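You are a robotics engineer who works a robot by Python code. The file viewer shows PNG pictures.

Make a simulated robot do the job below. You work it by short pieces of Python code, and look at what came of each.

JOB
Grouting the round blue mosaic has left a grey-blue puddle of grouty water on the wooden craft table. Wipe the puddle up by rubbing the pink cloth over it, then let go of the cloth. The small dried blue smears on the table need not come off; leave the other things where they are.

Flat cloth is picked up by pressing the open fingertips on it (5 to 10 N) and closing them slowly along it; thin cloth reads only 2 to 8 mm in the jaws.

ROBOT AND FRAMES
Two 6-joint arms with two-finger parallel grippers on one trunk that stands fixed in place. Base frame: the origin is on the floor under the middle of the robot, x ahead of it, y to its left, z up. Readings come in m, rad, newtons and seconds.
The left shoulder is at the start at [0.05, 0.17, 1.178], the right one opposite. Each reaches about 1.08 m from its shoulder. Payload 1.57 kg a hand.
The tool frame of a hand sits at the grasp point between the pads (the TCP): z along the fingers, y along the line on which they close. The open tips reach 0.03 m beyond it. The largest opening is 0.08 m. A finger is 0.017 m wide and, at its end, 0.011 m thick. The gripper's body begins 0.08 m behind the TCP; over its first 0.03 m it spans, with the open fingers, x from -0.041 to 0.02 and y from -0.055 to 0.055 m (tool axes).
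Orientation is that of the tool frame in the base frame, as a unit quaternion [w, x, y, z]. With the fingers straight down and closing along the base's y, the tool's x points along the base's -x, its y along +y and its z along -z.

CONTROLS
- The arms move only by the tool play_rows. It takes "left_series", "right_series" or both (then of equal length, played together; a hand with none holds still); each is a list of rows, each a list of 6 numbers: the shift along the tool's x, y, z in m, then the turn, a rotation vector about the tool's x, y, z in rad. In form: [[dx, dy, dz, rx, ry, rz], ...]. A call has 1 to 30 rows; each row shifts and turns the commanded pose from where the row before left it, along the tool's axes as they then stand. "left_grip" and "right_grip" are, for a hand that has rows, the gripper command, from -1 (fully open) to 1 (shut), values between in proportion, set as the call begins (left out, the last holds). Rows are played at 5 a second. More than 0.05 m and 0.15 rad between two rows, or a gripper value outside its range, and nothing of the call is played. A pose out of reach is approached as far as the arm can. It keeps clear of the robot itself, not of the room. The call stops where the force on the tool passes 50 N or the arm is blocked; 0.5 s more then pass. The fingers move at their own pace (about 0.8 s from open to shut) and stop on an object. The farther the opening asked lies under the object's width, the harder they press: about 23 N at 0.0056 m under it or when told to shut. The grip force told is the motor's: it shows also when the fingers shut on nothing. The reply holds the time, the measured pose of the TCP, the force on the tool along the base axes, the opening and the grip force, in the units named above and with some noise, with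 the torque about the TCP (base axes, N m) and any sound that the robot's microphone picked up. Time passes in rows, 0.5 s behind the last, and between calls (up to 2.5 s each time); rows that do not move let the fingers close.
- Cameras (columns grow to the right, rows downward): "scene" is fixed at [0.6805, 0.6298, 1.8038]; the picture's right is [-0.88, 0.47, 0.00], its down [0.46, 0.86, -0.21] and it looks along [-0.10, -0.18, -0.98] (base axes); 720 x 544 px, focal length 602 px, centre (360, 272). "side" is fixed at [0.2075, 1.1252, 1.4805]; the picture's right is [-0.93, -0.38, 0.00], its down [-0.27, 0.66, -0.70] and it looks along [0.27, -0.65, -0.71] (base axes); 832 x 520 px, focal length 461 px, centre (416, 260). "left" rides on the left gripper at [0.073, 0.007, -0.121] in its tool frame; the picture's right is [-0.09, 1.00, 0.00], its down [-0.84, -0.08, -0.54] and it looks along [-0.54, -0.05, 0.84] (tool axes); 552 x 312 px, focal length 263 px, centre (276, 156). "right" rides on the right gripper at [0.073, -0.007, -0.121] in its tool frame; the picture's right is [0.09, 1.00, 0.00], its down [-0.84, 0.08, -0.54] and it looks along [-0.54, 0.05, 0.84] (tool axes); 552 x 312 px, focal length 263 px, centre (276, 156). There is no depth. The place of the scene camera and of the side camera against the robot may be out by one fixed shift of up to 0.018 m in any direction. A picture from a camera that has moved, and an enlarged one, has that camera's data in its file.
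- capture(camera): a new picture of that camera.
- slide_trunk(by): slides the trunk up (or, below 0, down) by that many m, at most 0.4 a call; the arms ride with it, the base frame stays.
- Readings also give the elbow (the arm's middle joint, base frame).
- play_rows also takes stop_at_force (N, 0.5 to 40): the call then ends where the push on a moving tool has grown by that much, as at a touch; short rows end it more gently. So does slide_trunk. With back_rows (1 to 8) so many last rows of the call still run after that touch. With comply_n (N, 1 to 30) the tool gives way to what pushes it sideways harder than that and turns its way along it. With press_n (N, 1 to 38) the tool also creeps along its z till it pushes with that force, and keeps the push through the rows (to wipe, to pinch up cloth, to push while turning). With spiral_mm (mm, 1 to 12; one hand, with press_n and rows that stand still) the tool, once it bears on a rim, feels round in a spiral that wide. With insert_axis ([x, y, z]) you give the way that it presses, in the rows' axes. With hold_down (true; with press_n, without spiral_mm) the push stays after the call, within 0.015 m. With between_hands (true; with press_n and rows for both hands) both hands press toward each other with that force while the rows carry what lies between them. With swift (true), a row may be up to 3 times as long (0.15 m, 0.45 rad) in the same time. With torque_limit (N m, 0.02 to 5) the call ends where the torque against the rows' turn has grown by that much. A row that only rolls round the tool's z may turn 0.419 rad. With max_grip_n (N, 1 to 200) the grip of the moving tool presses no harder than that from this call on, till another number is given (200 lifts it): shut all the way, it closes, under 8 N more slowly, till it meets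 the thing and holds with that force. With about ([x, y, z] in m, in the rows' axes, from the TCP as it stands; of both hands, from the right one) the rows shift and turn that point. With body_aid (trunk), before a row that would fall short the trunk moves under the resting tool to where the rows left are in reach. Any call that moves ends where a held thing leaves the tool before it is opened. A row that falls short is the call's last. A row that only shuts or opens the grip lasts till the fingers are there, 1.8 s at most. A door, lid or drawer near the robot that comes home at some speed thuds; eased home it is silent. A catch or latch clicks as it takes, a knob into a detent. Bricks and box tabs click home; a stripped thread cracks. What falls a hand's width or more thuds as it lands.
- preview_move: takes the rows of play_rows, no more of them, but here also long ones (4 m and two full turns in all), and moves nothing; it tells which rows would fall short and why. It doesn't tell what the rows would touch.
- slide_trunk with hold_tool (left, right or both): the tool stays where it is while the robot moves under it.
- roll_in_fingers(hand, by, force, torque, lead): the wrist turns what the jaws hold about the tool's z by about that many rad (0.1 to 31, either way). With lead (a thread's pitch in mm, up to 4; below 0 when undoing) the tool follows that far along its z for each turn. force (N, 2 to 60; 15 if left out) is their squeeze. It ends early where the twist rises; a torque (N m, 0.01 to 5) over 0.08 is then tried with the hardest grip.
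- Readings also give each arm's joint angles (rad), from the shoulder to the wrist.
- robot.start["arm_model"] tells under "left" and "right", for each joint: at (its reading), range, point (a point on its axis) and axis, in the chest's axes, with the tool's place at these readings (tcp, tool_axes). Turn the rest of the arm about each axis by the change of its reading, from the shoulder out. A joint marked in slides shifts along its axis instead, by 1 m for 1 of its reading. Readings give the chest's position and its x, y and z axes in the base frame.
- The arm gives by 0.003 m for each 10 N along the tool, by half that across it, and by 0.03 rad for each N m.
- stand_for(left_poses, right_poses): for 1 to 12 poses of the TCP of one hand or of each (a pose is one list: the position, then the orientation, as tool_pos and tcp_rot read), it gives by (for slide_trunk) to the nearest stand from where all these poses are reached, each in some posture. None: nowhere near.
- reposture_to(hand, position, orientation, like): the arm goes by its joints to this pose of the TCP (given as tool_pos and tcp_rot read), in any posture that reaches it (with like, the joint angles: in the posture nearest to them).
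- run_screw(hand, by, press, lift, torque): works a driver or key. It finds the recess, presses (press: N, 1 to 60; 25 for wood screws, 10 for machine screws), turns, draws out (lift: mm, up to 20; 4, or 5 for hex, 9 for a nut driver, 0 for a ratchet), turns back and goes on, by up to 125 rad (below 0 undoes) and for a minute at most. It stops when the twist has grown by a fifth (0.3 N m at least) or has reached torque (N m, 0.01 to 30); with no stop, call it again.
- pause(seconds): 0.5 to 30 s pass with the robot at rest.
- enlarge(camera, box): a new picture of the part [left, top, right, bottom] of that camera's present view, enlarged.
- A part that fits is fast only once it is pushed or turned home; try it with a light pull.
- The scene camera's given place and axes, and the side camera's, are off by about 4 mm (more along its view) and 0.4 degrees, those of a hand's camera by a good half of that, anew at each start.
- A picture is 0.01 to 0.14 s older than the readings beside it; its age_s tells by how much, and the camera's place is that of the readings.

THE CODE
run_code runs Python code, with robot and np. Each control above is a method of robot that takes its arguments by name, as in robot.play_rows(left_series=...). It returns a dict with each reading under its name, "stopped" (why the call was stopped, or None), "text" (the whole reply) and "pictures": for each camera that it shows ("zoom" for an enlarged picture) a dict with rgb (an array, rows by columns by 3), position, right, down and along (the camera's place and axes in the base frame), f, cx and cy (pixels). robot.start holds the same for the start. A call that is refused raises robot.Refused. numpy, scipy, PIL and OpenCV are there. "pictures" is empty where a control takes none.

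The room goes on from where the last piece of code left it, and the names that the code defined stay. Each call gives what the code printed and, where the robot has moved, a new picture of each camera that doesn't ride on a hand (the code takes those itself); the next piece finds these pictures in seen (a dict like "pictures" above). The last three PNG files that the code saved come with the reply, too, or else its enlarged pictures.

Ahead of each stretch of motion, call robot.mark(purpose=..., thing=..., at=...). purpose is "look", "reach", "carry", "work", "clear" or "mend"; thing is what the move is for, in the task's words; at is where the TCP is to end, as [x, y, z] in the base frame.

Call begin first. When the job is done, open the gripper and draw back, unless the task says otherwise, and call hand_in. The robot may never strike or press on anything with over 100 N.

Request:
begin()

```text
The code runs in /workdir/runs/start0.
time: 0.0
left_tool_pos: [0.7939, 0.17, 0.9558]
left_tcp_rot: [-0.001, 0.0, 1.0, 0.0]
left_wrist_force: [-0.6, -0.1, 0.7]
left_moment: [-0.01, 0.0, 0.03]
left_opening: 0.0797
left_gripper_force: 0.1
left_joint angles: [0.0, 0.0, 0.15, 0.19, 0.0, -1.571, 0.0]
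left_elbow: [0.6914, 0.1724, 1.1769]
right_tool_pos: [0.7211, 0.0373, 0.9564]
right_tcp_rot: [0.0, 0.001, 1.0, 0.001]
right_wrist_force: [-0.4, -0.6, -0.4]
right_moment: [0.01, 0.0, 0.04]
right_opening: 0.0802
right_gripper_force: 0.0
right_joint angles: [-0.3, 0.0, 0.136, 0.166, 0.0, -1.571, 0.298]
right_elbow: [0.6231, 0.0078, 1.1794]
trunk travel left (down, up): [-0.683, 0.287]
chest position: [0.0015, -0.0002, 1.1774]
chest axes: [[1.0, 0.0, -0.0017], [0.0, 1.0, -0.0003], [0.0017, 0.0003, 1.0]]
at 0 s; pictures: scene, side
```

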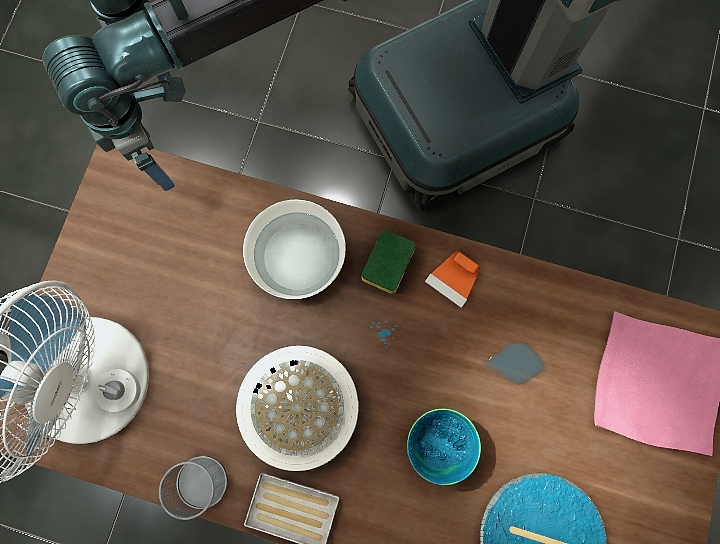

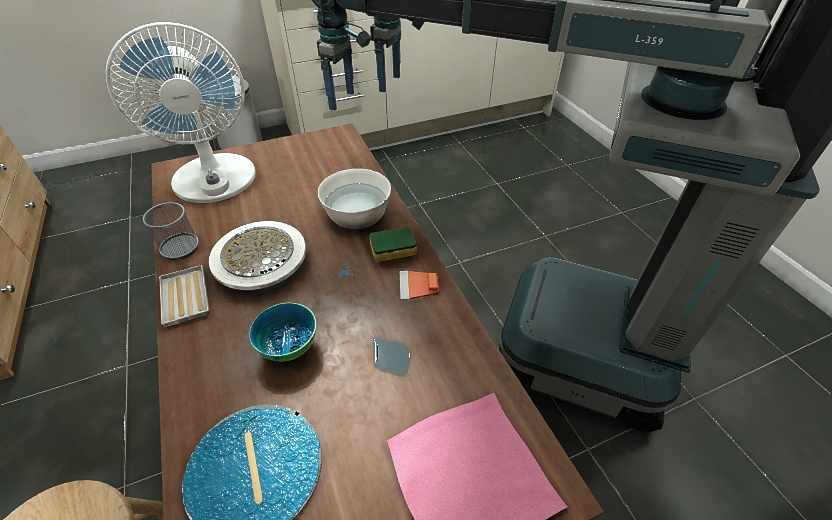

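```python
from PIL import Image
s=robot.start
print(s.keys())
for k,p in s['pictures'].items():
    print(k,{a:(b if a!='rgb' else b.shape) for a,b in p.items()})
print(s['arm_model'])
z=robot.enlarge(camera='scene',box=[440,280,720,490])
z1=z['pictures']['zoom']
z=robot.enlarge(camera='side',box=[330,300,620,520])
z2=z['pictures']['zoom']
for p in (z1,z2): print({a:(b if a!='rgb' else b.shape) for a,b in p.items()})
```

```text
dict_keys(['stopped', 'text', 'time', 'left_tool_pos', 'left_tcp_rot', 'left_wrist_force', 'left_moment', 'left_opening', 'left_gripper_force', 'left_joint angles', 'left_elbow', 'right_tool_pos', 'right_tcp_rot', 'right_wrist_force', 'right_moment', 'right_opening', 'right_gripper_force', 'right_joint angles', 'right_elbow', 'trunk travel left (down, up)', 'chest position', 'chest axes', 'pictures', 'arm_model'])
scene {'position': array([0.6805, 0.6298, 1.8038]), 'right': array([-0.8814,  0.4725,  0.    ]), 'down': array([ 0.4623,  0.8624, -0.2064]), 'along': array([-0.0975, -0.1819, -0.9785]), 'f': 601.8, 'cx': 360.0, 'cy': 272.0, 'age_s': 0.069, 'rgb': (544, 720, 3)}
right {'position': array([0.649 , 0.0301, 1.0763]), 'right': array([-0.092 ,  0.9957, -0.001 ]), 'down': array([0.8372, 0.0778, 0.5414]), 'along': array([ 0.5391,  0.049 , -0.8407]), 'f': 263.4, 'cx': 276.0, 'cy': 156.0, 'age_s': 0.075, 'rgb': (312, 552, 3)}
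left {'position': array([0.7215, 0.1777, 1.0769]), 'right': array([ 0.0918,  0.9957, -0.0018]), 'down': array([ 0.8379, -0.0763,  0.5406]), 'along': array([ 0.5381, -0.051 , -0.8413]), 'f': 263.4, 'cx': 276.0, 'cy': 156.0, 'age_s': 0.083, 'rgb': (312, 552, 3)}
side {'position': array([0.2075, 1.1252, 1.4805]), 'right': array([-0.9255, -0.3788,  0.    ]), 'down': array([-0.2692,  0.6577, -0.7035]), 'along': array([ 0.2665, -0.6511, -0.7107]), 'f': 460.6, 'cx': 416.0, 'cy': 260.0, 'age_s': 0.095, 'rgb': (520, 832, 3)}
{'left': {'at': [0.0, 0.0, 0.15062, 0.19111, 0.0, -1.5701, 0.0], 'range': [[-1.8675, 1.8675], [0.0, 0.0], [0.0, 0.24435], [0.0, 0.24435], [-2.86234, 2.86234], [-2.00713, 2.00713], [-3.00197, 3.00197]], 'point': [[0.0482, 0.1697, -0.1091], [0.048, 0.1696, 0.0009], [0.4787, 0.1696, 0.0016], [0.6898, 0.1696, 0.0019], [0.6898, 0.1696, 0.0019], [0.7898, 0.1696, 0.0021], [0.79, 0.1697, -0.0629]], 'axis': [[-0.0017, -0.0003, 1.0], [0.0, 0.0, 0.0], [1.0, 0.0, 0.0017], [1.0, 0.0, 0.0017], [-1.0, 0.0, -0.0017], [0.0, -1.0, -0.0004], [-0.0023, -0.0004, 1.0]], 'slides': [False, False, True, True, False, False, False], 'tcp': [0.7903, 0.1697, -0.2179], 'tool_axes': [[-1.0, 0.0, -0.0023], [0.0, 1.0, 0.0004], [0.0023, 0.0004, -1.0]]}, 'right': {'at': [-0.29932, 0.00017, 0.13526, 0.16581, -0.00017, -1.57027, 0.29932], 'range': [[-1.8675, 1.8675], [0.0, 0.0], [0.0, 0.24435], [0.0, 0.24435], [-2.86234, 2.86234], [-2.00713, 2.00713], [-3.00197, 3.00197]], 'point': [[0.0482, -0.1703, -0.1093], [0.048, -0.1704, 0.0007], [0.4449, -0.0479, 0.0014], [0.6224, 0.0069, 0.0018], [0.6224, 0.0069, 0.0018], [0.718, 0.0364, 0.0019], [0.7181, 0.0364, -0.0631]], 'axis': [[0.0017, 0.0003, -1.0], [0.0, 0.0, 0.0], [0.9555, 0.2949, 0.0017], [0.9555, 0.2949, 0.0017], [0.9555, 0.2949, 0.0017], [0.2949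, -0.9555, 0.0004], [0.0023, 0.0003, -1.0]], 'slides': [False, False, True, True, False, False, False], 'tcp': [0.7185, 0.0365, -0.2181], 'tool_axes': [[-1.0, -0.0001, -0.0023], [-0.0001, 1.0, 0.0003], [0.0023, 0.0003, -1.0]]}}
{'position': array([0.6805, 0.6298, 1.8038]), 'right': array([-0.8814,  0.4725,  0.    ]), 'down': array([ 0.4623,  0.8624, -0.2064]), 'along': array([-0.0975, -0.1819, -0.9785]), 'f': 1547.4, 'cx': -205.7, 'cy': -18.6, 'age_s': 0.069, 'rgb': (544, 720, 3)}
{'position': array([0.2075, 1.1252, 1.4805]), 'right': array([-0.9255, -0.3788,  0.    ]), 'down': array([-0.2692,  0.6577, -0.7035]), 'along': array([ 0.2665, -0.6511, -0.7107]), 'f': 1088.7, 'cx': 276.5, 'cy': -94.5, 'age_s': 0.095, 'rgb': (520, 832, 3)}
at 0 s; pictures: 002_zoom.png, 003_zoom.png
```

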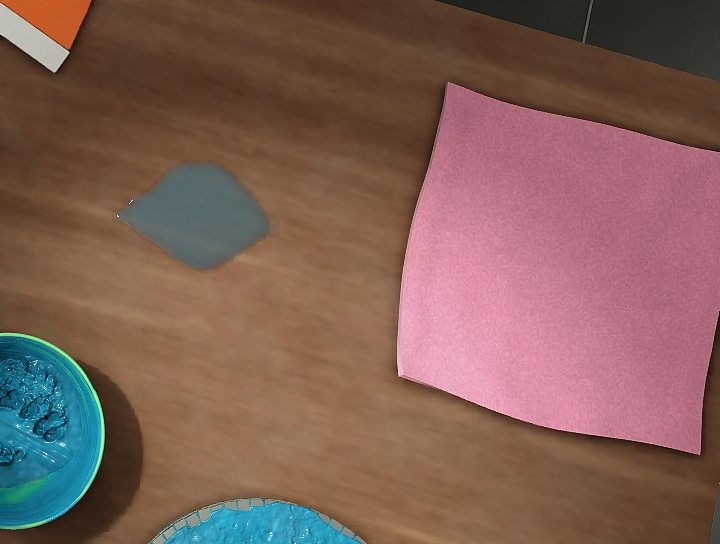

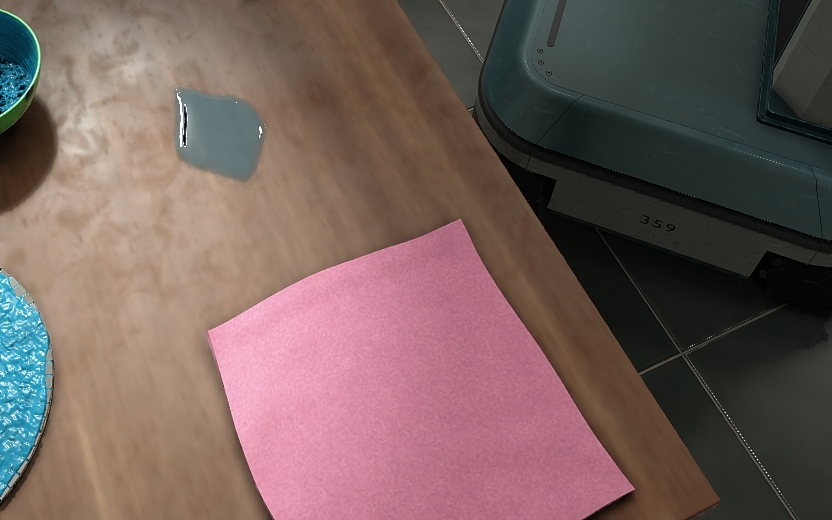

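```python
def ray(p,u,v):
    d=p['along']+p['right']*(u-p['cx'])/p['f']+p['down']*(v-p['cy'])/p['f']
    return np.array(p['position']),d/np.linalg.norm(d)
def tri(*obs):
    A=np.zeros((3,3));b=np.zeros(3);R=[]
    for p,u,v in obs:
        o,d=ray(p,u,v);M=np.eye(3)-np.outer(d,d);A+=M;b+=M@o;R.append((o,M))
    x=np.linalg.solve(A,b)
    return x,[np.linalg.norm(M@(x-o)) for o,M in R]
def onz(p,u,v,z):
    o,d=ray(p,u,v);return o+d*(z-o[2])/d[2]
def proj(p,x):
    d=np.array(x)-p['position'];w=d@p['along']
    return np.array([p['cx']+p['f']*(d@p['right'])/w,p['cy']+p['f']*(d@p['down'])/w])
np.set_printoptions(precision=4,suppress=True)
sc=s['pictures']['scene'];sd=s['pictures']['side']
for a,b in [((448,83),(461,219)),((399,375),(208,331)),((118,216),(177,88))]:
    print(tri((z1,*a),(z2,*b)))
print('smear',tri((sc,384,333),(sd,345,271)))
print('table corner',tri((sc,97,143),(sd,353,124)))
print('squeegee',tri((sc,462,307),(sd,401,299)))
Image.fromarray(s['pictures']['left']['rgb']).save('l.png')
Image.fromarray(s['pictures']['right']['rgb']).save('r.png')
```

```text
(array([0.2277, 0.7108, 0.7689]), [np.float64(0.006330443495867328), np.float64(0.006330443495867525)])
(array([0.3608, 0.8555, 0.7735]), [np.float64(0.005807757034093818), np.float64(0.005807757034094011)])
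(array([0.4674, 0.683 , 0.7644]), [np.float64(0.006397461686539095), np.float64(0.006397461686539251)])
smear (array([0.5967, 0.556 , 0.7692]), [np.float64(0.006707943784770825), np.float64(0.006707943784771015)])
table corner (array([ 0.8899, -0.0152,  0.7559]), [np.float64(0.0028551369969853704), np.float64(0.0028551369969853726)])
squeegee (array([0.456 , 0.5802, 0.7678]), [np.float64(0.0070577827477772154), np.float64(0.007057782747777376)])
at 0 s; pictures: l.png, r.png
```

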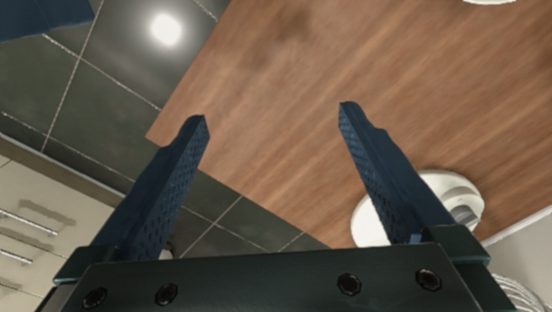

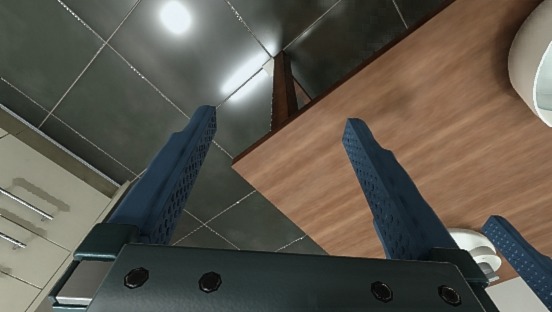

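```python
L=s['pictures']['left'];Rr=s['pictures']['right']
print(tri((L,146,137),(Rr,232,165)))
zs=robot.enlarge(camera='scene',box=[80,120,200,210])['pictures']['zoom']
zd=robot.enlarge(camera='side',box=[290,50,434,140])['pictures']['zoom']
for nm in ('left','right'):
    t=np.array(s[nm+'_tool_pos'])
    for sy in (-1,1):
        q=t+np.array([0,sy*0.045,-0.03])
        print(nm,sy,proj(zs,q),proj(zd,q))
```

```text
(array([ 0.8757, -0.0148,  0.7595]), [np.float64(0.0017681126519894295), np.float64(0.001768112651989512)])
left -1 [379.7672 139.1837] [365.1729 271.0976]
left 1 [522.9746 428.8972] [267.2049 360.6045]
right -1 [ 426.2785 -387.7555] [631.0699 177.6563]
right 1 [ 565.6839 -116.3889] [551.3736 257.7111]
at 0 s; pictures: 004_zoom.png, 005_zoom.png
```

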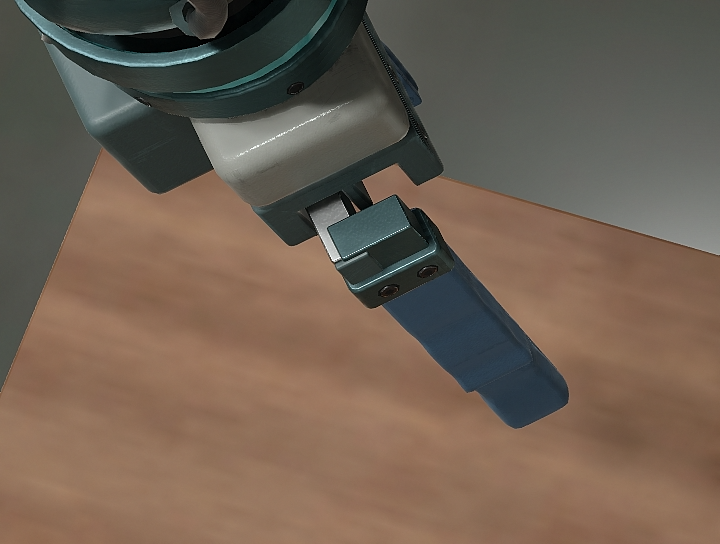

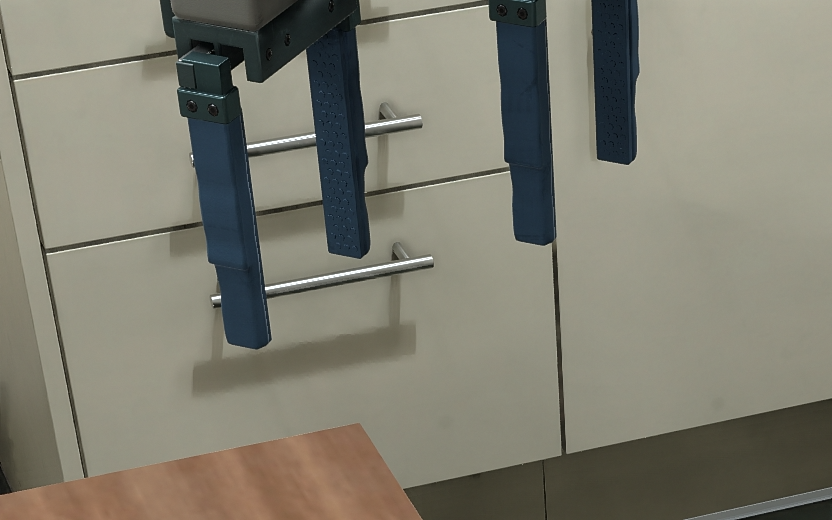

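```python
from scipy.optimize import least_squares
import cv2
def sh(p,d):
    q=dict(p);q['position']=np.array(p['position'])+d;return q
tl=np.array(s['left_tool_pos']);tr=np.array(s['right_tool_pos'])
pairs=[((z1,448,83),(z2,461,219)),((z1,399,375),(z2,208,331)),((z1,118,216),(z2,177,88)),((sc,384,333),(sd,345,271)),((sc,462,307),(sd,401,299))]
def res(x):
    a,b=x[:3],x[3:6];zt=x[6];r=[]
    r+=list((proj(sh(zs,a),tl+[0,0.051,-0.03])-[543,415])*0.00027/0.002)
    for q,o in [(tl+[0,.045,-.03],(248,343)),(tl+[0,-.045,-.03],(349,253)),(tr+[0,.045,-.03],(534,240)),(tr+[0,-.045,-.03],(616,160))]:
        r+=list((proj(sh(zd,b),q)-o)*0.00045/0.003)
    for i,(A,B) in enumerate(pairs):
        X=np.array([x[7+2*i],x[8+2*i],zt+(0.004 if i<2 else 0.001)])
        r+=list((proj(sh(A[0],a),X)-A[1:])/A[0]['f']/0.003)
        r+=list((proj(sh(B[0],b),X)-B[1:])/B[0]['f']/0.003)
    C=np.array([x[17],x[18],zt])
    r+=list((proj(sh(zd,b),C)-[360,423])/zd['f']*1.4/0.003)
    r+=list((proj(L,C)-[146,137])/1.5);r+=list((proj(Rr,C)-[232,165])/1.5)
    r+=list(x[:6]/0.01)
    return np.array(r)
x0=np.r_[np.zeros(6),0.76,0.23,0.71,0.36,0.85,0.47,0.68,0.6,0.55,0.45,0.58,0.88,-0.01]
so=least_squares(res,x0);print(so.x,so.cost)
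dA,dB,zt=so.x[:3],so.x[3:6],so.x[6]
def topmap(p,z,x0=0.0,x1=0.8,y0=0.4,y1=1.2,res=0.001,grid=True):
    xs=np.arange(x0,x1,res);ys=np.arange(y1,y0,-res)
    X,Y=np.meshgrid(xs,ys);D=np.stack([X,Y,np.full_like(X,z)],-1)-p['position']
    w=D@p['along'];u=p['cx']+p['f']*(D@p['right'])/w;v=p['cy']+p['f']*(D@p['down'])/w
    im=cv2.remap(np.ascontiguousarray(p['rgb']),(u-0.5).astype('f4'),(v-0.5).astype('f4'),cv2.INTER_LINEAR)
    if grid:
        for g in np.arange(np.ceil(x0*10)/10,x1,0.1):
            c=int(round((g-x0)/res));cv2.line(im,(c,0),(c,im.shape[0]),(255,255,0),1);cv2.putText(im,'%.1f'%g,(c+2,12),0,0.4,(255,255,255))
        for g in np.arange(np.ceil(y0*10)/10,y1,0.1):
            c=int(round((y1-g)/res));cv2.line(im,(0,c),(im.shape[1],c),(255,255,0),1);cv2.putText(im,'%.1f'%g,(2,c-2),0,0.4,(255,255,255))
    return im
Image.fromarray(topmap(sh(sc,dA),zt)).save('m1.png')
Image.fromarray(topmap(sh(sd,dB),zt)).save('m2.png')
for nm,uv in dict(c1=(448,83),c2=(399,375),c3=(700,454),pt=(118,216),p2=(200,163),p3=(270,228),p4=(203,269)).items(): print(nm,onz(sh(z1,dA),*uv,zt))
print('c4',onz(sh(z2,dB),634,489,zt))
```

```text
[ 0.006   0.0047 -0.004  -0.0079 -0.0004 -0.0066  0.7544  0.2249  0.7127
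  0.3589  0.8571  0.4661  0.6847  0.5971  0.5553  0.4549  0.5804  0.8791
 -0.0166] 3.1678838129508935
c1 [0.2234 0.7128 0.7544]
c2 [0.3576 0.8597 0.7544]
c3 [0.2125 0.9939 0.7544]
pt [0.4672 0.6839 0.7544]
p2 [0.4005 0.6795 0.7544]
p3 [0.3818 0.7387 0.7544]
p4 [0.4353 0.7406 0.7544]
c4 [0.0794 0.845  0.7544]
at 0 s; pictures: m1.png, m2.png
```

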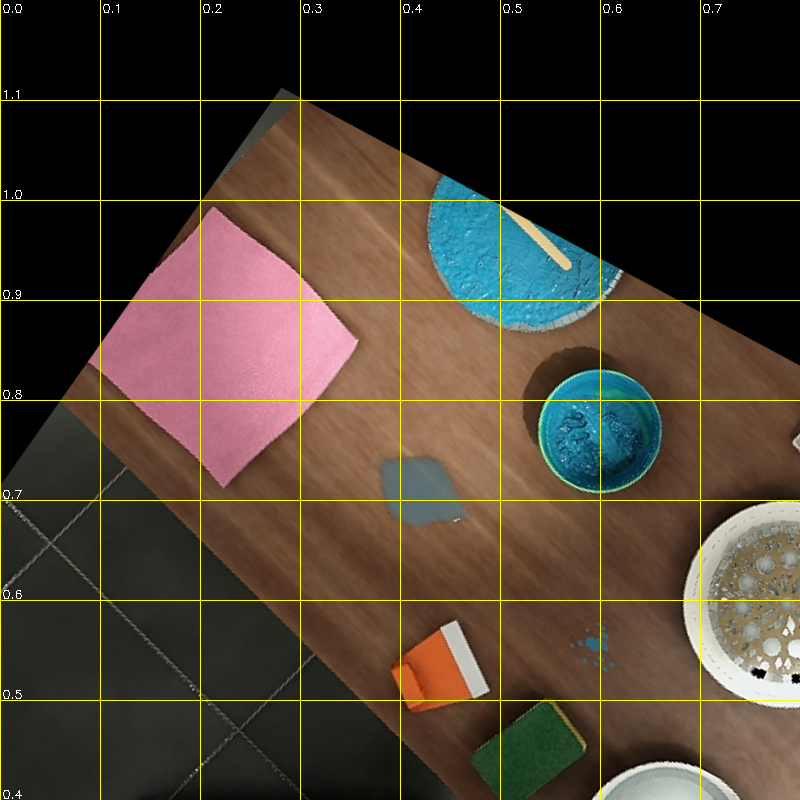

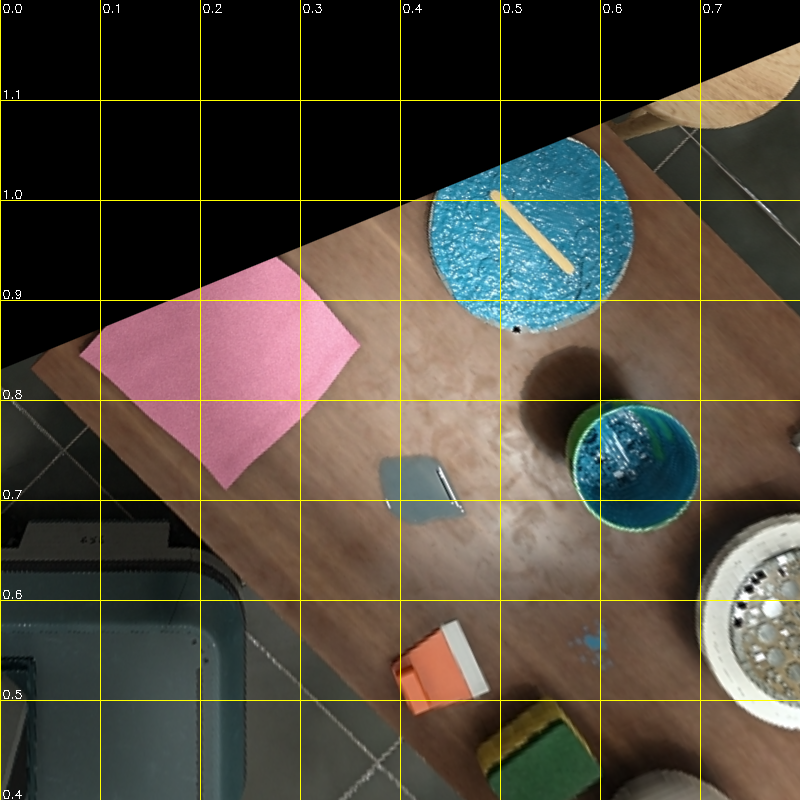

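```python
from scipy.spatial.transform import Rotation as Rot, Slerp
def Rq(q): return Rot.from_quat([q[1],q[2],q[3],q[0]])
def qR(R): q=R.as_quat(); return [q[3],q[0],q[1],q[2]]
def down(psi): return Rot.from_euler('z',psi)*Rq([0,0,1,0])
def rows_from(p0,R0,poses):
    out=[];p=np.array(p0,float);R=R0
    for q,Q in poses:
        out.append(list(map(float,np.r_[R.inv().apply(np.array(q)-p),(R.inv()*Q).as_rotvec()])));p=np.array(q);R=Q
    return out
U=np.array([0.73,-0.683,0]);U/=np.linalg.norm(U);V=np.array([-U[1],U[0],0])
psi=np.arctan2(U[1],U[0]);Rg=down(psi);print(np.degrees(psi),Rg.as_matrix())
G=np.array([0.219,0.853,0])+0.015*U
p0=np.array(s['left_tool_pos']);R0=Rq(s['left_tcp_rot'])
def line(p0,R0,p1,R1,n):
    sl=Slerp([0,1],Rot.concatenate([R0,R1]))
    w=np.minimum(1,np.minimum(np.arange(1,n+1),np.arange(n,0,-1))/3.5);t=np.cumsum(w)/w.sum();t[-1]=1
    return [(p0+(p1-p0)*a,sl(a)) for a in t]
for zz in (p0[2],0.90,0.82):
    rows=rows_from(p0,R0,line(p0,R0,np.r_[G[:2],zz],Rg,22))
    print(zz,robot.preview_move(left_series=rows)['text'])
print(robot.stand_for(left_poses=[[G[0],G[1],0.785]+qR(Rg),[0.42,0.71,0.785]+qR(Rg)])['text'])
print('fan',tri((sh(sc,dA),55,392),(sh(sd,dB),180,95)))
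print('wbowl',tri((sh(sc,dA),294,248),(sh(sd,dB),354,190)))
print('bbowl',tri((sh(sc,dA),444,446),(sh(sd,dB),283,329)))
```

```text
-43.09489797910281 [[-0.7302  0.6832  0.    ]
 [ 0.6832  0.7302  0.    ]
 [ 0.      0.     -1.    ]]
0.9558 every row is in reach
0.9 left hand would fall short: row 3, 4, 5, 6, 7, 9, 11, 13, 15, 17, 18, 19, 20 (row 3: the arm can't take that pose from this posture; short by 0.038 m and 0.035 rad; no clear posture reaches the last pose from here; with body_aid the robot looks for a place from which the rows are in reach)
0.82 left hand would fall short: row 2, 3, 4, 5, 6, 7, 8, 9, 10, 11, 12, 13, 14, 15, 16, 17, 18, 19, 20, 21, 22 (row 2: the arm can't take that pose from this posture; short by 0.026 m and 0.017 rad; no clear posture reaches the last pose from here; with body_aid the robot looks for a place from which the rows are in reach)
by: None
fan (array([1.0225, 0.4443, 1.0231]), [np.float64(0.0002655174900836717), np.float64(0.0002655174900840875)])
wbowl (array([0.6678, 0.3641, 0.8185]), [np.float64(0.0010778090670368673), np.float64(0.0010778090670365869)])
bbowl (array([0.6034, 0.7622, 0.8061]), [np.float64(8.562259198480536e-07), np.float64(8.56225919994713e-07)])
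at 0 s; pictures: scene, side
```

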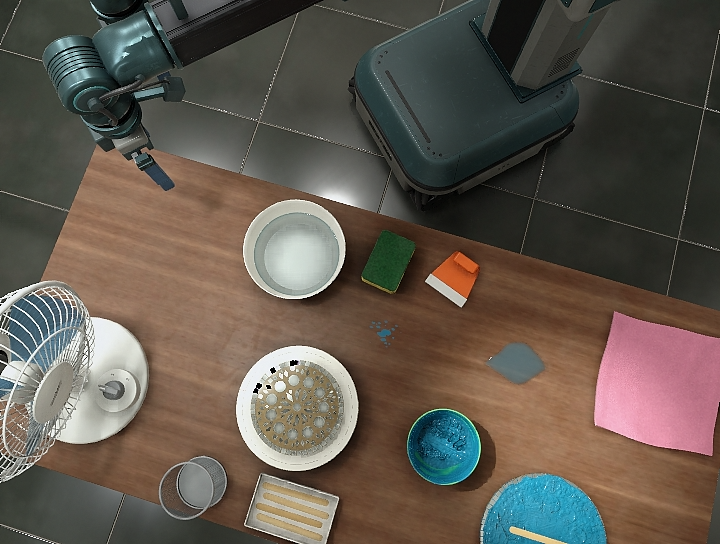

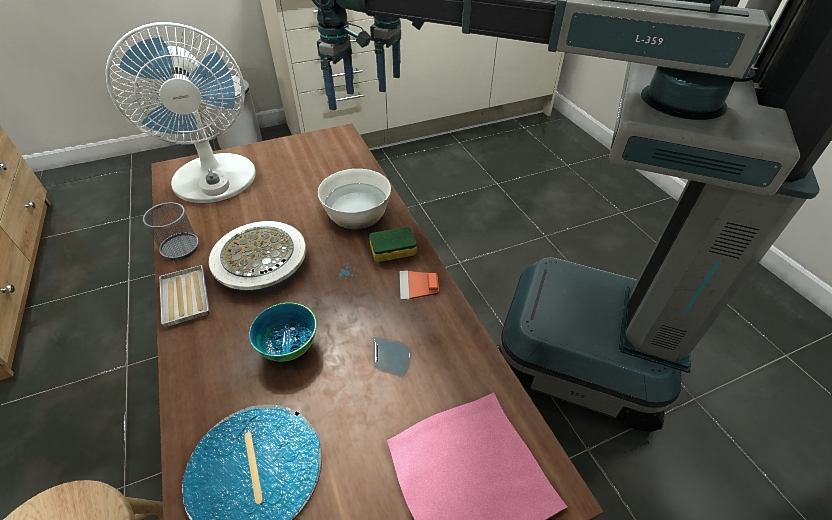

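```python
for zz in (0.9558,0.9058,0.8558,0.83,0.8058,0.7958,0.79,0.785,0.78,0.7758,0.7558):
    print(zz,robot.stand_for(left_poses=[[G[0],G[1],zz]+qR(Rg)])['text'],robot.stand_for(left_poses=[[0.42,0.71,zz]+qR(Rg)])['text'])
for dz in (0.002,0.005,0.01,0.02,0.03,0.04,0.05,-0.01,-0.03):
    print(dz,robot.preview_move(left_series=[[0,0,dz,0,0,0]])['text'])
    print(dz,'both',robot.preview_move(left_series=[[0,0,dz,0,0,0]],right_series=[[0,0,dz,0,0,0]])['text'])
```

```text
0.9558 by: None by: None
0.9058 by: None by: None
0.8558 by: None by: None
0.83 by: None by: None
0.8058 by: None by: None
0.7958 by: None by: None
0.79 by: None by: None
0.785 by: None by: None
0.78 by: None by: None
0.7758 by: None by: None
0.7558 by: None by: None
0.002 every row is in reach
0.002 both every row is in reach
0.005 left hand would fall short: row 1 (row 1: the arm can't take that pose from this posture; short by 0.005 m and 0.0 rad; no clear posture reaches the last pose from here; with body_aid the robot looks for a place from which the rows are in reach)
0.005 both left hand would fall short: row 1 (row 1: the arm can't take that pose from this posture; short by 0.005 m and 0.0 rad; no clear posture reaches the last pose from here; with body_aid the robot looks for a place from which the rows are in reach)
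right hand would fall short: row 1 (row 1: the arm can't take that pose from this posture; short by 0.005 m and 0.0 rad; no clear posture reaches the last pose from here; with body_aid the robot looks for a place from which the rows are in reach)
0.01 left hand would fall short: row 1 (row 1: the arm can't take that pose from this posture; short by 0.01 m and 0.0 rad; no clear posture reaches the last pose from here; with body_aid the robot looks for a place from which the rows are in reach)
0.01 both left hand would fall short: row 1 (row 1: the arm can't take that pose from this posture; short by 0.01 m and 0.0 rad; no clear posture reaches the last pose from here; with body_aid the robot looks for a place from which the rows are in reach)
right hand would fall short: row 1 (row 1: the arm can't take that pose from this posture; short by 0.01 m and 0.0 rad; no clear posture reaches the last pose from here; with body_aid the robot looks for a place from which the rows are in reach)
0.02 left hand would fall short: row 1 (row 1: the arm can't take that pose from this posture; short by 0.02 m and 0.0 rad; no clear posture reaches the last pose from here; with body_aid the robot looks for a place from which the rows are in reach)
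0.02 both left hand would fall short: row 1 (row 1: the arm can't take that pose from this posture; short by 0.02 m and 0.0 rad; no clear posture reaches the last pose from here; with body_aid the robot looks for a place from which the rows are in reach)
right hand would fall short: row 1 (row 1: the arm can't take that pose from this posture; short by 0.02 m and 0.0 rad; no clear posture reaches the last pose from here; with body_aid the robot looks for a place from which the rows are in reach)
0.03 left hand would fall short: row 1 (row 1: the arm can't take that pose from this posture; short by 0.03 m and 0.0 rad; no clear posture reaches the last pose from here; with body_aid the robot looks for a place from which the rows are in reach)
0.03 both left hand would fall short: row 1 (row 1: the arm can't take that pose from this posture; short by 0.03 m and 0.0 rad; no clear posture reaches the last pose from here; with body_aid the robot looks for a place from which the rows are in reach)
right hand would fall short: row 1 (row 1: the arm can't take that pose from this posture; short by 0.03 m and 0.0 rad; no clear posture reaches the last pose from here; with body_aid the robot looks for a place from which the rows are in reach)
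0.04 left hand would fall short: row 1 (row 1: the arm can't take that pose from this posture; short by 0.039 m and 0.0 rad; no clear posture reaches the last pose from here; with body_aid the robot looks for a place from which the rows are in reach)
0.04 both left hand would fall short: row 1 (row 1: the arm can't take that pose from this posture; short by 0.039 m and 0.0 rad; no clear posture reaches the last pose from here; with body_aid the robot looks for a place from which the rows are in reach)
right hand would fall short: row 1 (row 1: the arm can't take that pose from this posture; short by 0.039 m and 0.0 rad; no clear posture reaches the last pose from here; with body_aid the robot looks for a place from which the rows are in reach)
0.05 left hand would fall short: row 1 (row 1: the arm can't take that pose from this posture; short by 0.049 m and 0.0 rad; the last pose is in reach with the trunk moved by -0.05 m; with body_aid the robot looks for a place from which the rows are in reach)
0.05 both left hand would fall short: row 1 (row 1: the arm can't take that pose from this posture; short by 0.049 m and 0.0 rad; the last pose is in reach with the trunk moved by -0.05 m; with body_aid the robot looks for a place from which the rows are in reach)
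right hand would fall short: row 1 (row 1: the arm can't take that pose from this posture; short by 0.049 m and 0.0 rad; the last pose is in reach with the trunk moved by -0.05 m; with body_aid the robot looks for a place from which the rows are in reach)
-0.01 left hand would fall short: row 1 (row 1: the arm can't take that pose from this posture; short by 0.01 m and 0.0 rad; no clear posture reaches the last pose from here; with body_aid the robot looks for a place from which the rows are in reach)
-0.01 both left hand would fall short: row 1 (row 1: the arm can't take that pose from this posture; short by 0.01 m and 0.0 rad; no clear posture reaches the last pose from here; with body_aid the robot looks for a place from which the rows are in reach)
right hand would fall short: row 1 (row 1: the arm can't take that pose from this posture; short by 0.01 m and 0.0 rad; no clear posture reaches the last pose from here; with body_aid the robot looks for a place from which the rows are in reach)
-0.03 left hand would fall short: row 1 (row 1: the arm can't take that pose from this posture; short by 0.03 m and 0.0 rad; no clear posture reaches the last pose from here; it does with the tool turned by [-0.524, 0.0, 0.0] rad about the base axes; with body_aid the robot looks for a place from which the rows are in reach)
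-0.03 both left hand would fall short: row 1 (row 1: the arm can't take that pose from this posture; short by 0.03 m and 0.0 rad; no clear posture reaches the last pose from here; it does with the tool turned by [-0.524, 0.0, 0.0] rad about the base axes; with body_aid the robot looks for a place from which the rows are in reach)
right hand would fall short: row 1 (row 1: the arm can't take that pose from this posture; short by 0.03 m and 0.0 rad; no clear posture reaches the last pose from here; it does with the tool turned by [0.367, 0.367, 0.0] rad about the base axes; with body_aid the robot looks for a place from which the rows are in reach)
at 0 s; pictures: scene, side
```

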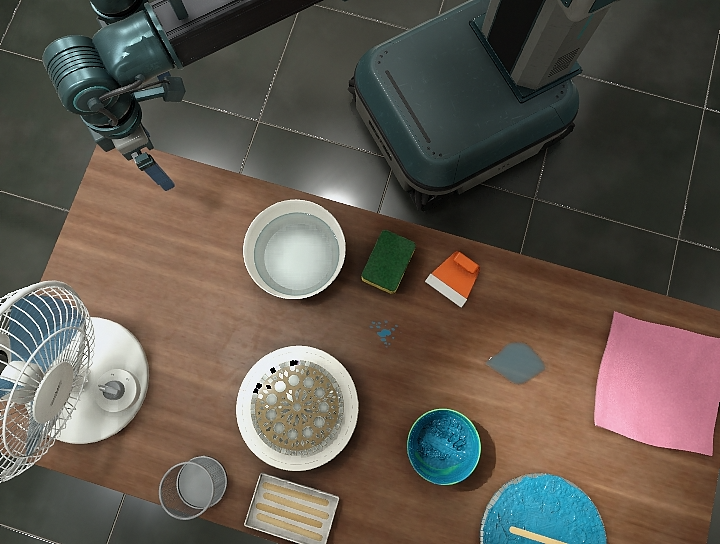

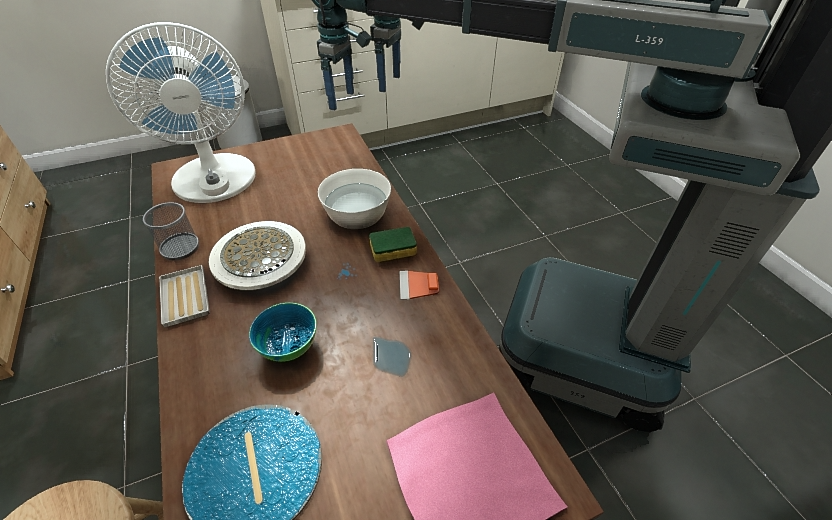

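```python
print('edge by right cam',onz(Rr,232,165,zt),onz(Rr,455,0,zt))
def show(r):
    print('stopped',r['stopped'],'| t',r['time'],'pos',r['left_tool_pos'],'rot',r['left_tcp_rot'],'F',r['left_wrist_force'],'M',r['left_moment'],'open',r['left_opening'],'gf',r['left_gripper_force'],'| R',r['right_tool_pos'],r['right_wrist_force'],'chest',r['chest position'])
rows=rows_from(p0,R0,line(p0,R0,np.r_[G[:2],p0[2]],Rg,22))
robot.mark(purpose='reach',thing='pink cloth',at=[float(G[0]),float(G[1]),0.787])
r=robot.play_rows(left_series=rows,left_grip=-1)
print(r['text'])
c=robot.capture(camera='left');L1=c['pictures']['left'];Image.fromarray(L1['rgb']).resize((1104,624)).save('l.png')
```

```text
edge by right cam [ 0.8773 -0.0148  0.7544] [0.6437 0.2184 0.7544]
time: 5.0
left_tool_pos: [0.2289, 0.8457, 0.9546]
left_tcp_rot: [0.0, 0.366, 0.931, -0.001]
left_wrist_force: [0.3, -0.1, -0.2]
left_moment: [-0.03, 0.03, -0.01]
left_opening: 0.0797
left_gripper_force: 0.0
left_joint angles: [1.312, 0.0, 0.133, 0.166, 0.0, -1.571, -2.061]
left_elbow: [0.2058, 0.7467, 1.1781]
right_tool_pos: [0.7206, 0.0378, 0.9569]
right_tcp_rot: [0.0, 0.001, 1.0, 0.0]
right_wrist_force: [-0.8, -0.2, -0.2]
right_moment: [0.0, -0.01, 0.0]
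right_opening: 0.0802
right_gripper_force: 0.1
right_joint angles: [-0.298, 0.0, 0.136, 0.166, 0.0, -1.573, 0.298]
right_elbow: [0.6256, 0.0047, 1.177]
left joints allow a turn about the tool's z of: [0.873, -5.061]
trunk travel left (down, up): [-0.683, 0.287]
chest position: [0.0006, 0.0015, 1.1777]
chest axes: [[1.0, 0.0, -0.0009], [0.0, 1.0, -0.0013], [0.0009, 0.0013, 1.0]]
at 5 s; pictures: scene, side, l.png
```

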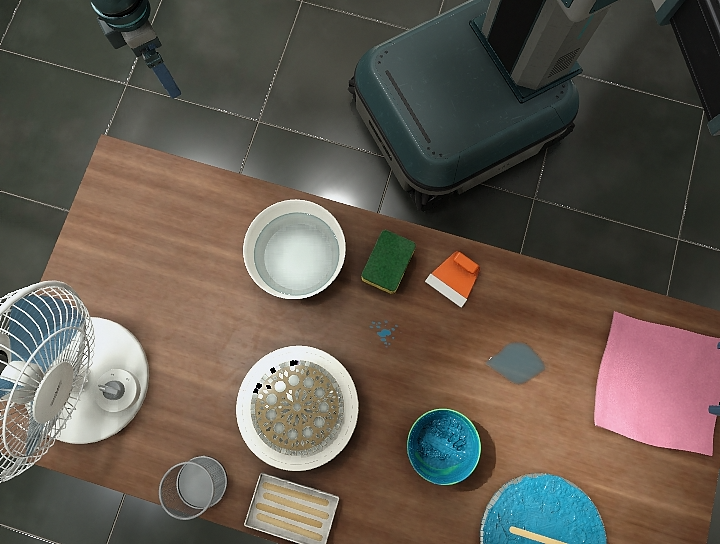

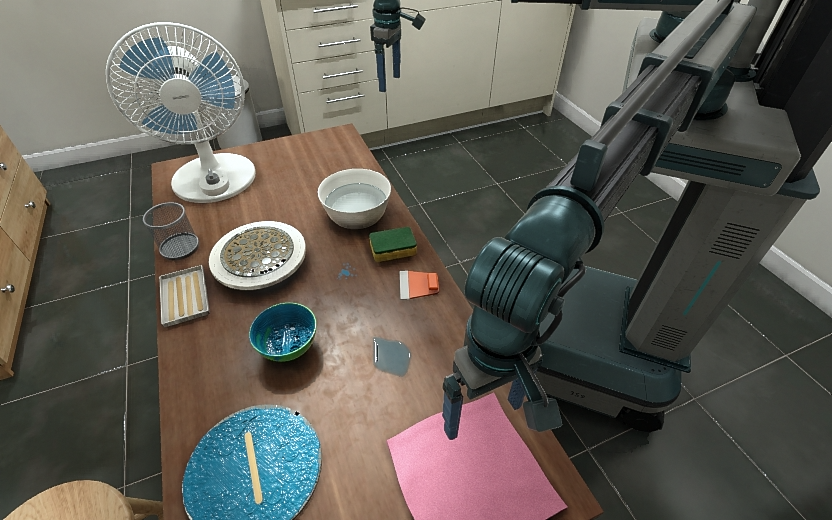

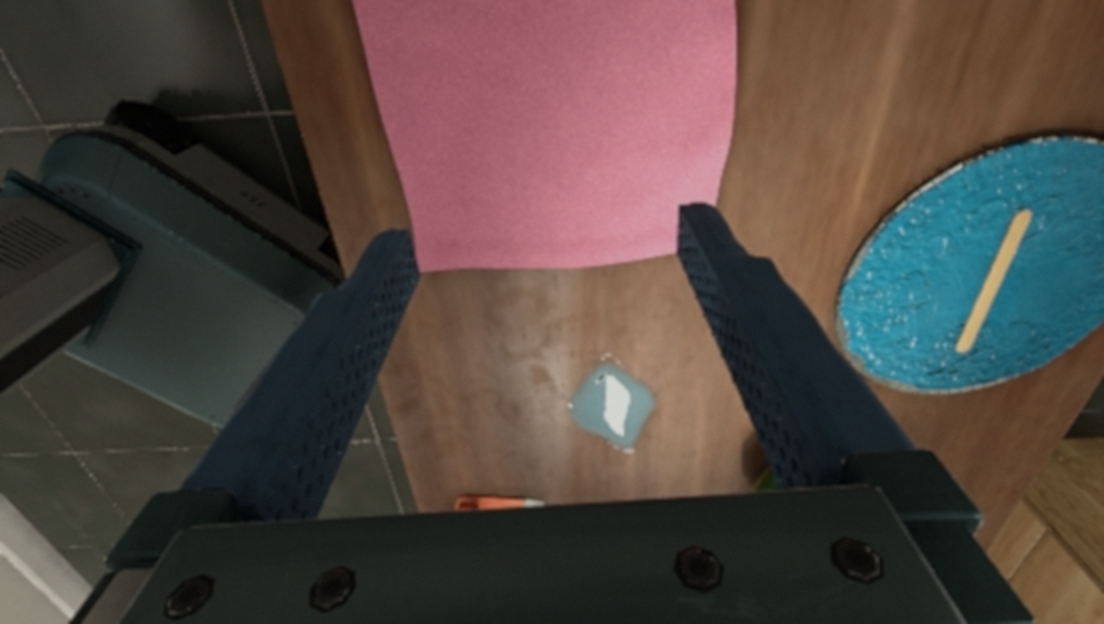

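```python
Image.fromarray(topmap(L1,zt,0.1,0.7,0.5,1.1)).save('m1.png')
for uv in [(608,359),(655,402),(628,450),(570,406),(418,272)]:
    print(onz(L1,uv[0]/2,uv[1]/2,zt))
print(tri((L1,314,225),(sh(z1,dA),118,216),(sh(z2,dB),177,88)))
# puddle outline from scene zoom
im=z1['rgb'].astype(int);m=((im[...,2]-im[...,0])>-8).astype('u1');m[:140]=0;m[290:]=0;m[:,:100]=0;m[:,290:]=0
cs=max(cv2.findContours(m,cv2.RETR_EXTERNAL,cv2.CHAIN_APPROX_NONE)[0],key=len)[:,0]
PO=np.array([onz(sh(z1,dA),a+.5,b+.5,zt) for a,b in cs])
print('u',(PO@U).min(),(PO@U).max(),'v',(PO@V).min(),(PO@V).max(),PO.mean(0))
print('G uv',G@U,G@V)
```

```text
[0.3791 0.7384 0.7544]
[0.4394 0.7326 0.7544]
[0.4639 0.6787 0.7544]
[0.3905 0.6828 0.7544]
[0.2264 0.7042 0.7544]
(array([0.4658, 0.6821, 0.753 ]), [np.float64(0.004089372134284154), np.float64(0.002201237922844339), np.float64(0.0020245647148356477)])
u -0.22431569400097023 -0.12706926268923782 v 0.7697484405642749 0.8375385869964265 [0.4211 0.7079 0.7544]
G uv -0.40785820291975355 0.7725030357373857
at 5 s; pictures: m1.png
```

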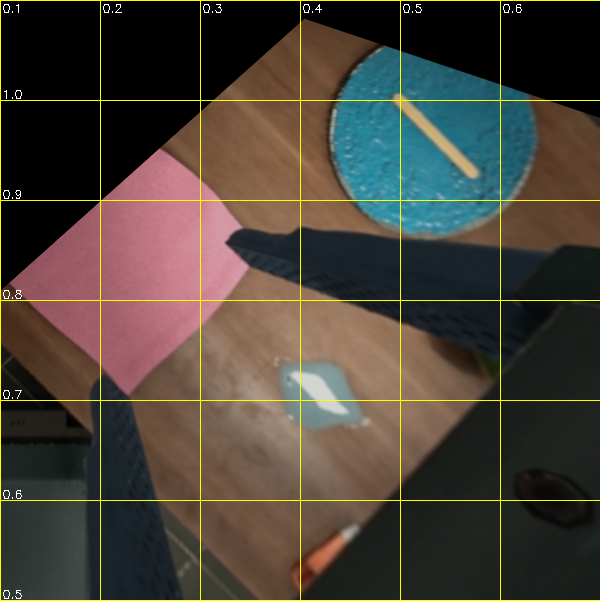

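```python
r=robot.slide_trunk(by=-0.148);show(r)
if not r['stopped'] and abs(r['left_wrist_force'][2])<3:
    r=robot.slide_trunk(by=-0.032,stop_at_force=3);print(r['text'])
c=robot.capture(camera='left');L2=c['pictures']['left'];Image.fromarray(L2['rgb']).resize((1104,624)).save('l.png')
```

```text
stopped None | t 7.0 pos [0.2292, 0.8468, 0.8069] rot [0.0, 0.366, 0.931, -0.001] F [0.0, 0.5, -0.5] M [0.02, -0.02, -0.01] open 0.0797 gf 0.1 | R [0.7218, 0.038, 0.8065] [-0.2, 1.0, 0.1] chest [0.0014, 0.0022, 1.0285]
time: 9.2
left_tool_pos: [0.2286, 0.8446, 0.7842]
left_tcp_rot: [0.0, 0.366, 0.931, -0.001]
left_wrist_force: [-0.2, 0.3, 4.8]
left_moment: [0.07, -0.03, -0.03]
left_opening: 0.0797
left_gripper_force: 0.0
left_joint angles: [1.312, 0.0, 0.133, 0.166, -0.002, -1.571, -2.059]
left_elbow: [0.2021, 0.7445, 1.0021]
right_tool_pos: [0.7215, 0.0372, 0.7837]
right_tcp_rot: [0.0, 0.001, 1.0, 0.0]
right_wrist_force: [-1.3, -0.7, -0.4]
right_moment: [-0.02, 0.01, 0.02]
right_opening: 0.0802
right_gripper_force: 0.0
right_joint angles: [-0.298, 0.0, 0.136, 0.166, 0.0, -1.573, 0.298]
right_elbow: [0.627, 0.01, 1.004]
trunk travel left (down, up): [-0.51, 0.46]
chest position: [-0.0003, 0.0011, 1.0049]
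chest axes: [[1.0, 0.0, -0.0008], [0.0, 1.0, -0.0011], [0.0008, 0.0011, 1.0]]
stopped: the force on the tool changed by as much as was asked; the commanded pose is now the measured one
at 9 s; pictures: scene, side, l.png
```

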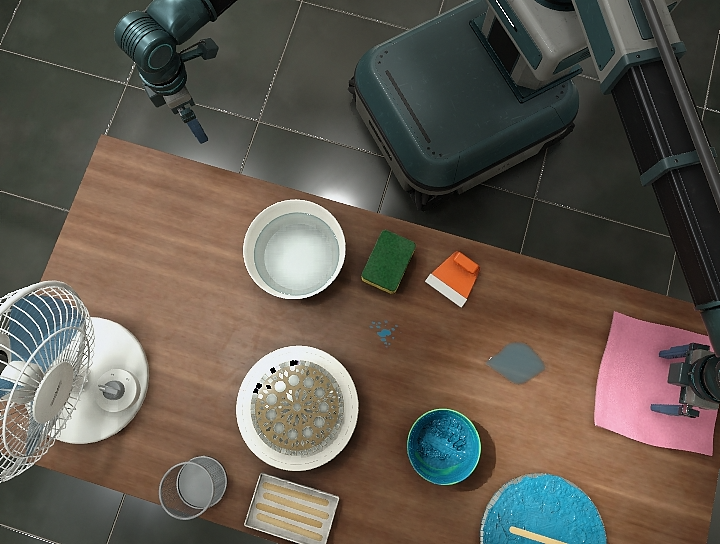

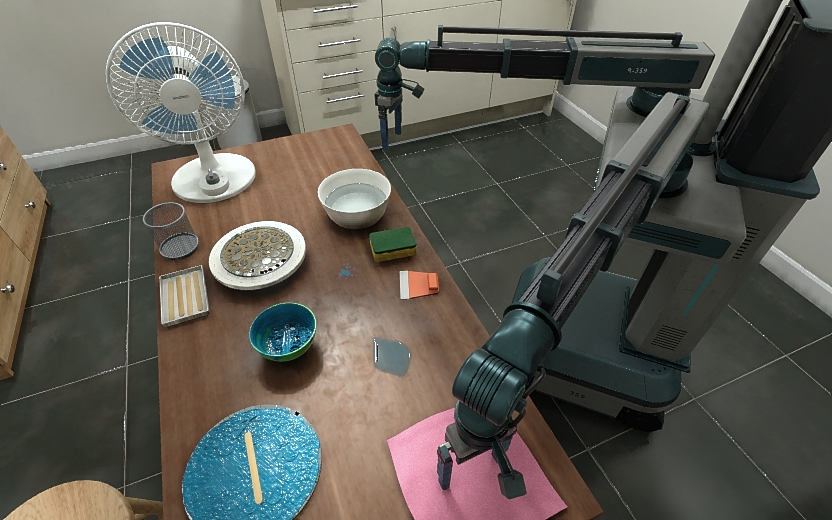

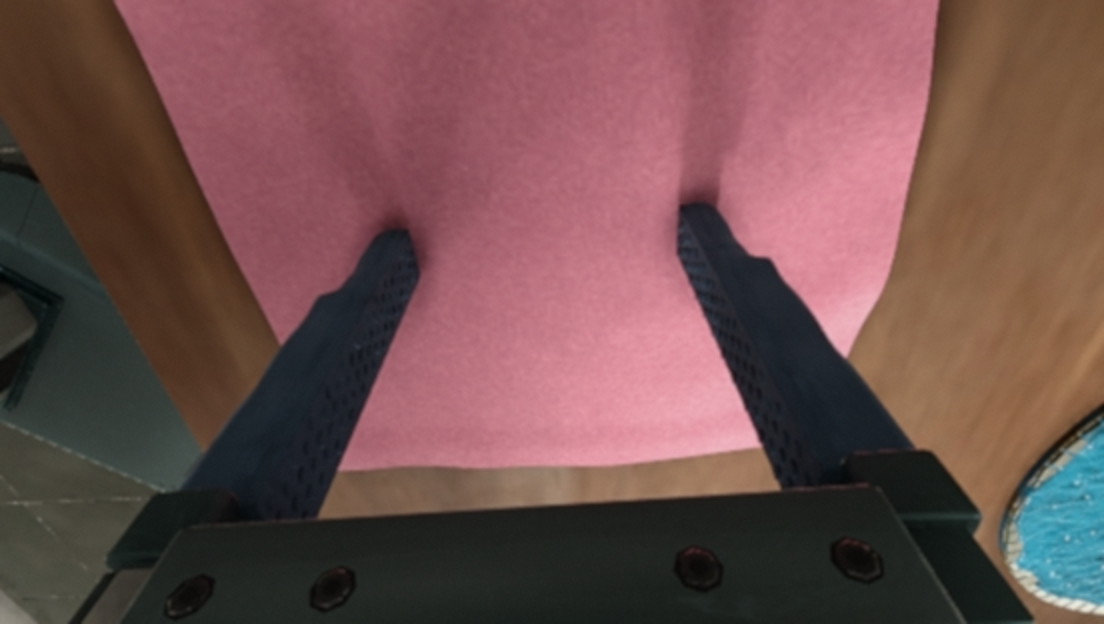

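```python
Z=[0.0]*6
r=robot.play_rows(left_series=[Z]*4,press_n=7.5);show(r);print(r['text'].split('\n')[-1])
if 5<=r['left_wrist_force'][2]<=11:
    for g in (-0.5,0.0,0.5):
        r=robot.play_rows(left_series=[Z],left_grip=g,press_n=7.5);show(r)
    r=robot.play_rows(left_series=[Z]*3,left_grip=1,press_n=7.5);show(r)
c=robot.capture(camera='left');L2=c['pictures']['left'];Image.fromarray(L2['rgb']).resize((1104,624)).save('l.png')
```

```text
stopped None | t 9.8 pos [0.2286, 0.8446, 0.7843] rot [0.0, 0.366, 0.931, 0.0] F [-0.1, 1.2, 3.1] M [0.03, -0.03, 0.0] open 0.0797 gf 0.1 | R [0.7215, 0.0371, 0.7837] [0.2, -0.2, -0.7] chest [-0.0003, 0.0011, 1.0049]
chest axes: [[1.0, 0.0, -0.0008], [0.0, 1.0, -0.001], [0.0008, 0.001, 1.0]]
at 10 s; pictures: scene, side, l.png
```

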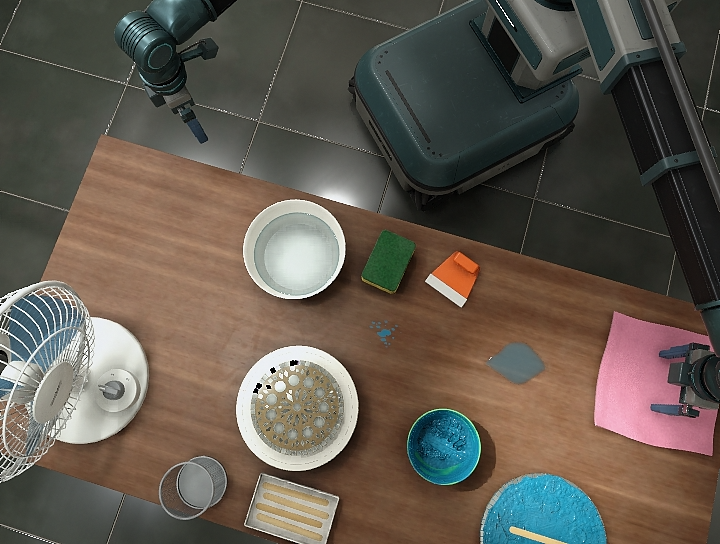

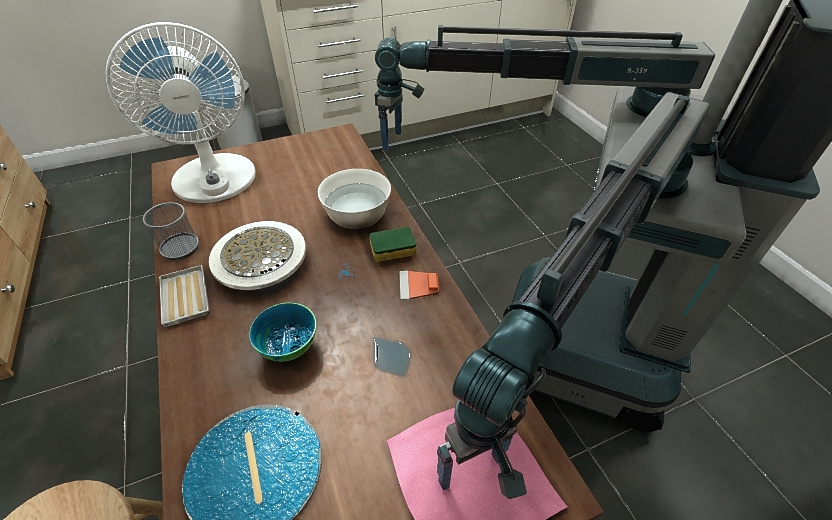

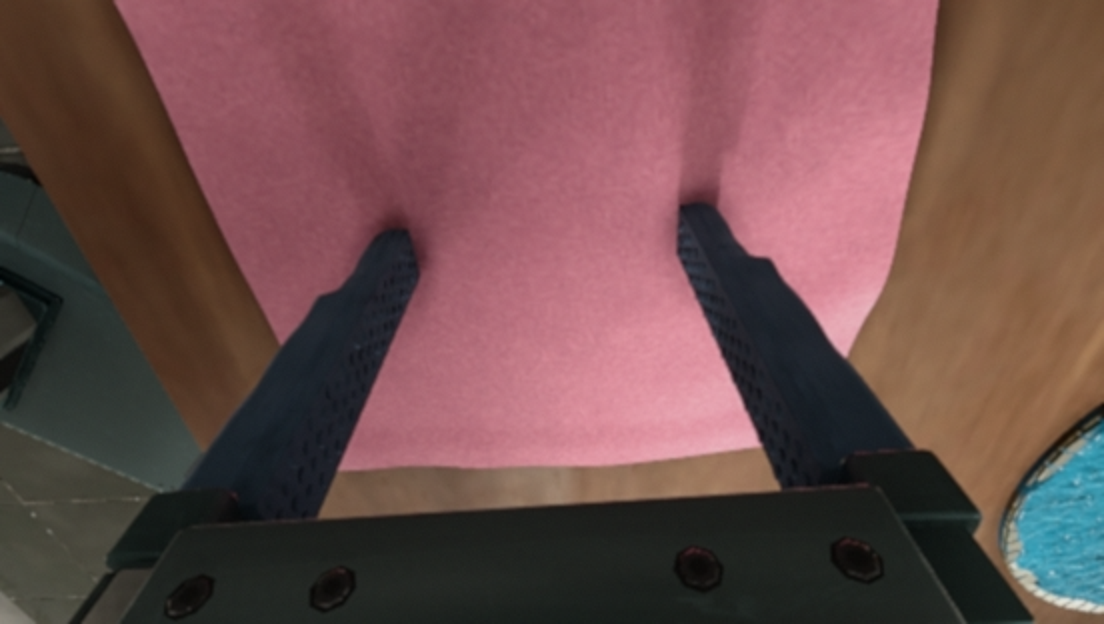

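```python
print(r['text'])
```

```text
time: 9.8
left_tool_pos: [0.2286, 0.8446, 0.7843]
left_tcp_rot: [0.0, 0.366, 0.931, 0.0]
left_wrist_force: [-0.1, 1.2, 3.1]
left_mean force: [0.17, 0.04, 4.17]
left_moment: [0.03, -0.03, 0.0]
left_opening: 0.0797
left_gripper_force: 0.1
left_joint angles: [1.312, 0.0, 0.133, 0.166, 0.0, -1.571, -2.061]
left_elbow: [0.2021, 0.7445, 1.0021]
left hand out of reach, approached as far as the arm can: row 2 (row 2: the arm can't take that pose from this posture; short by 0.0 m and 0.0 rad)
right_tool_pos: [0.7215, 0.0371, 0.7837]
right_tcp_rot: [0.0, 0.001, 1.0, 0.0]
right_wrist_force: [0.2, -0.2, -0.7]
right_mean force: [0.17, -0.06, 0.03]
right_moment: [-0.01, -0.01, 0.02]
right_opening: 0.0802
right_gripper_force: 0.1
right_joint angles: [-0.298, 0.0, 0.136, 0.166, 0.0, -1.573, 0.298]
right_elbow: [0.627, 0.01, 1.004]
left joints allow a turn about the tool's z of: [0.873, -5.061]
trunk travel left (down, up): [-0.51, 0.46]
chest position: [-0.0003, 0.0011, 1.0049]
chest axes: [[1.0, 0.0, -0.0008], [0.0, 1.0, -0.001], [0.0008, 0.001, 1.0]]
at 10 s; pictures: none, as the robot has not moved
```

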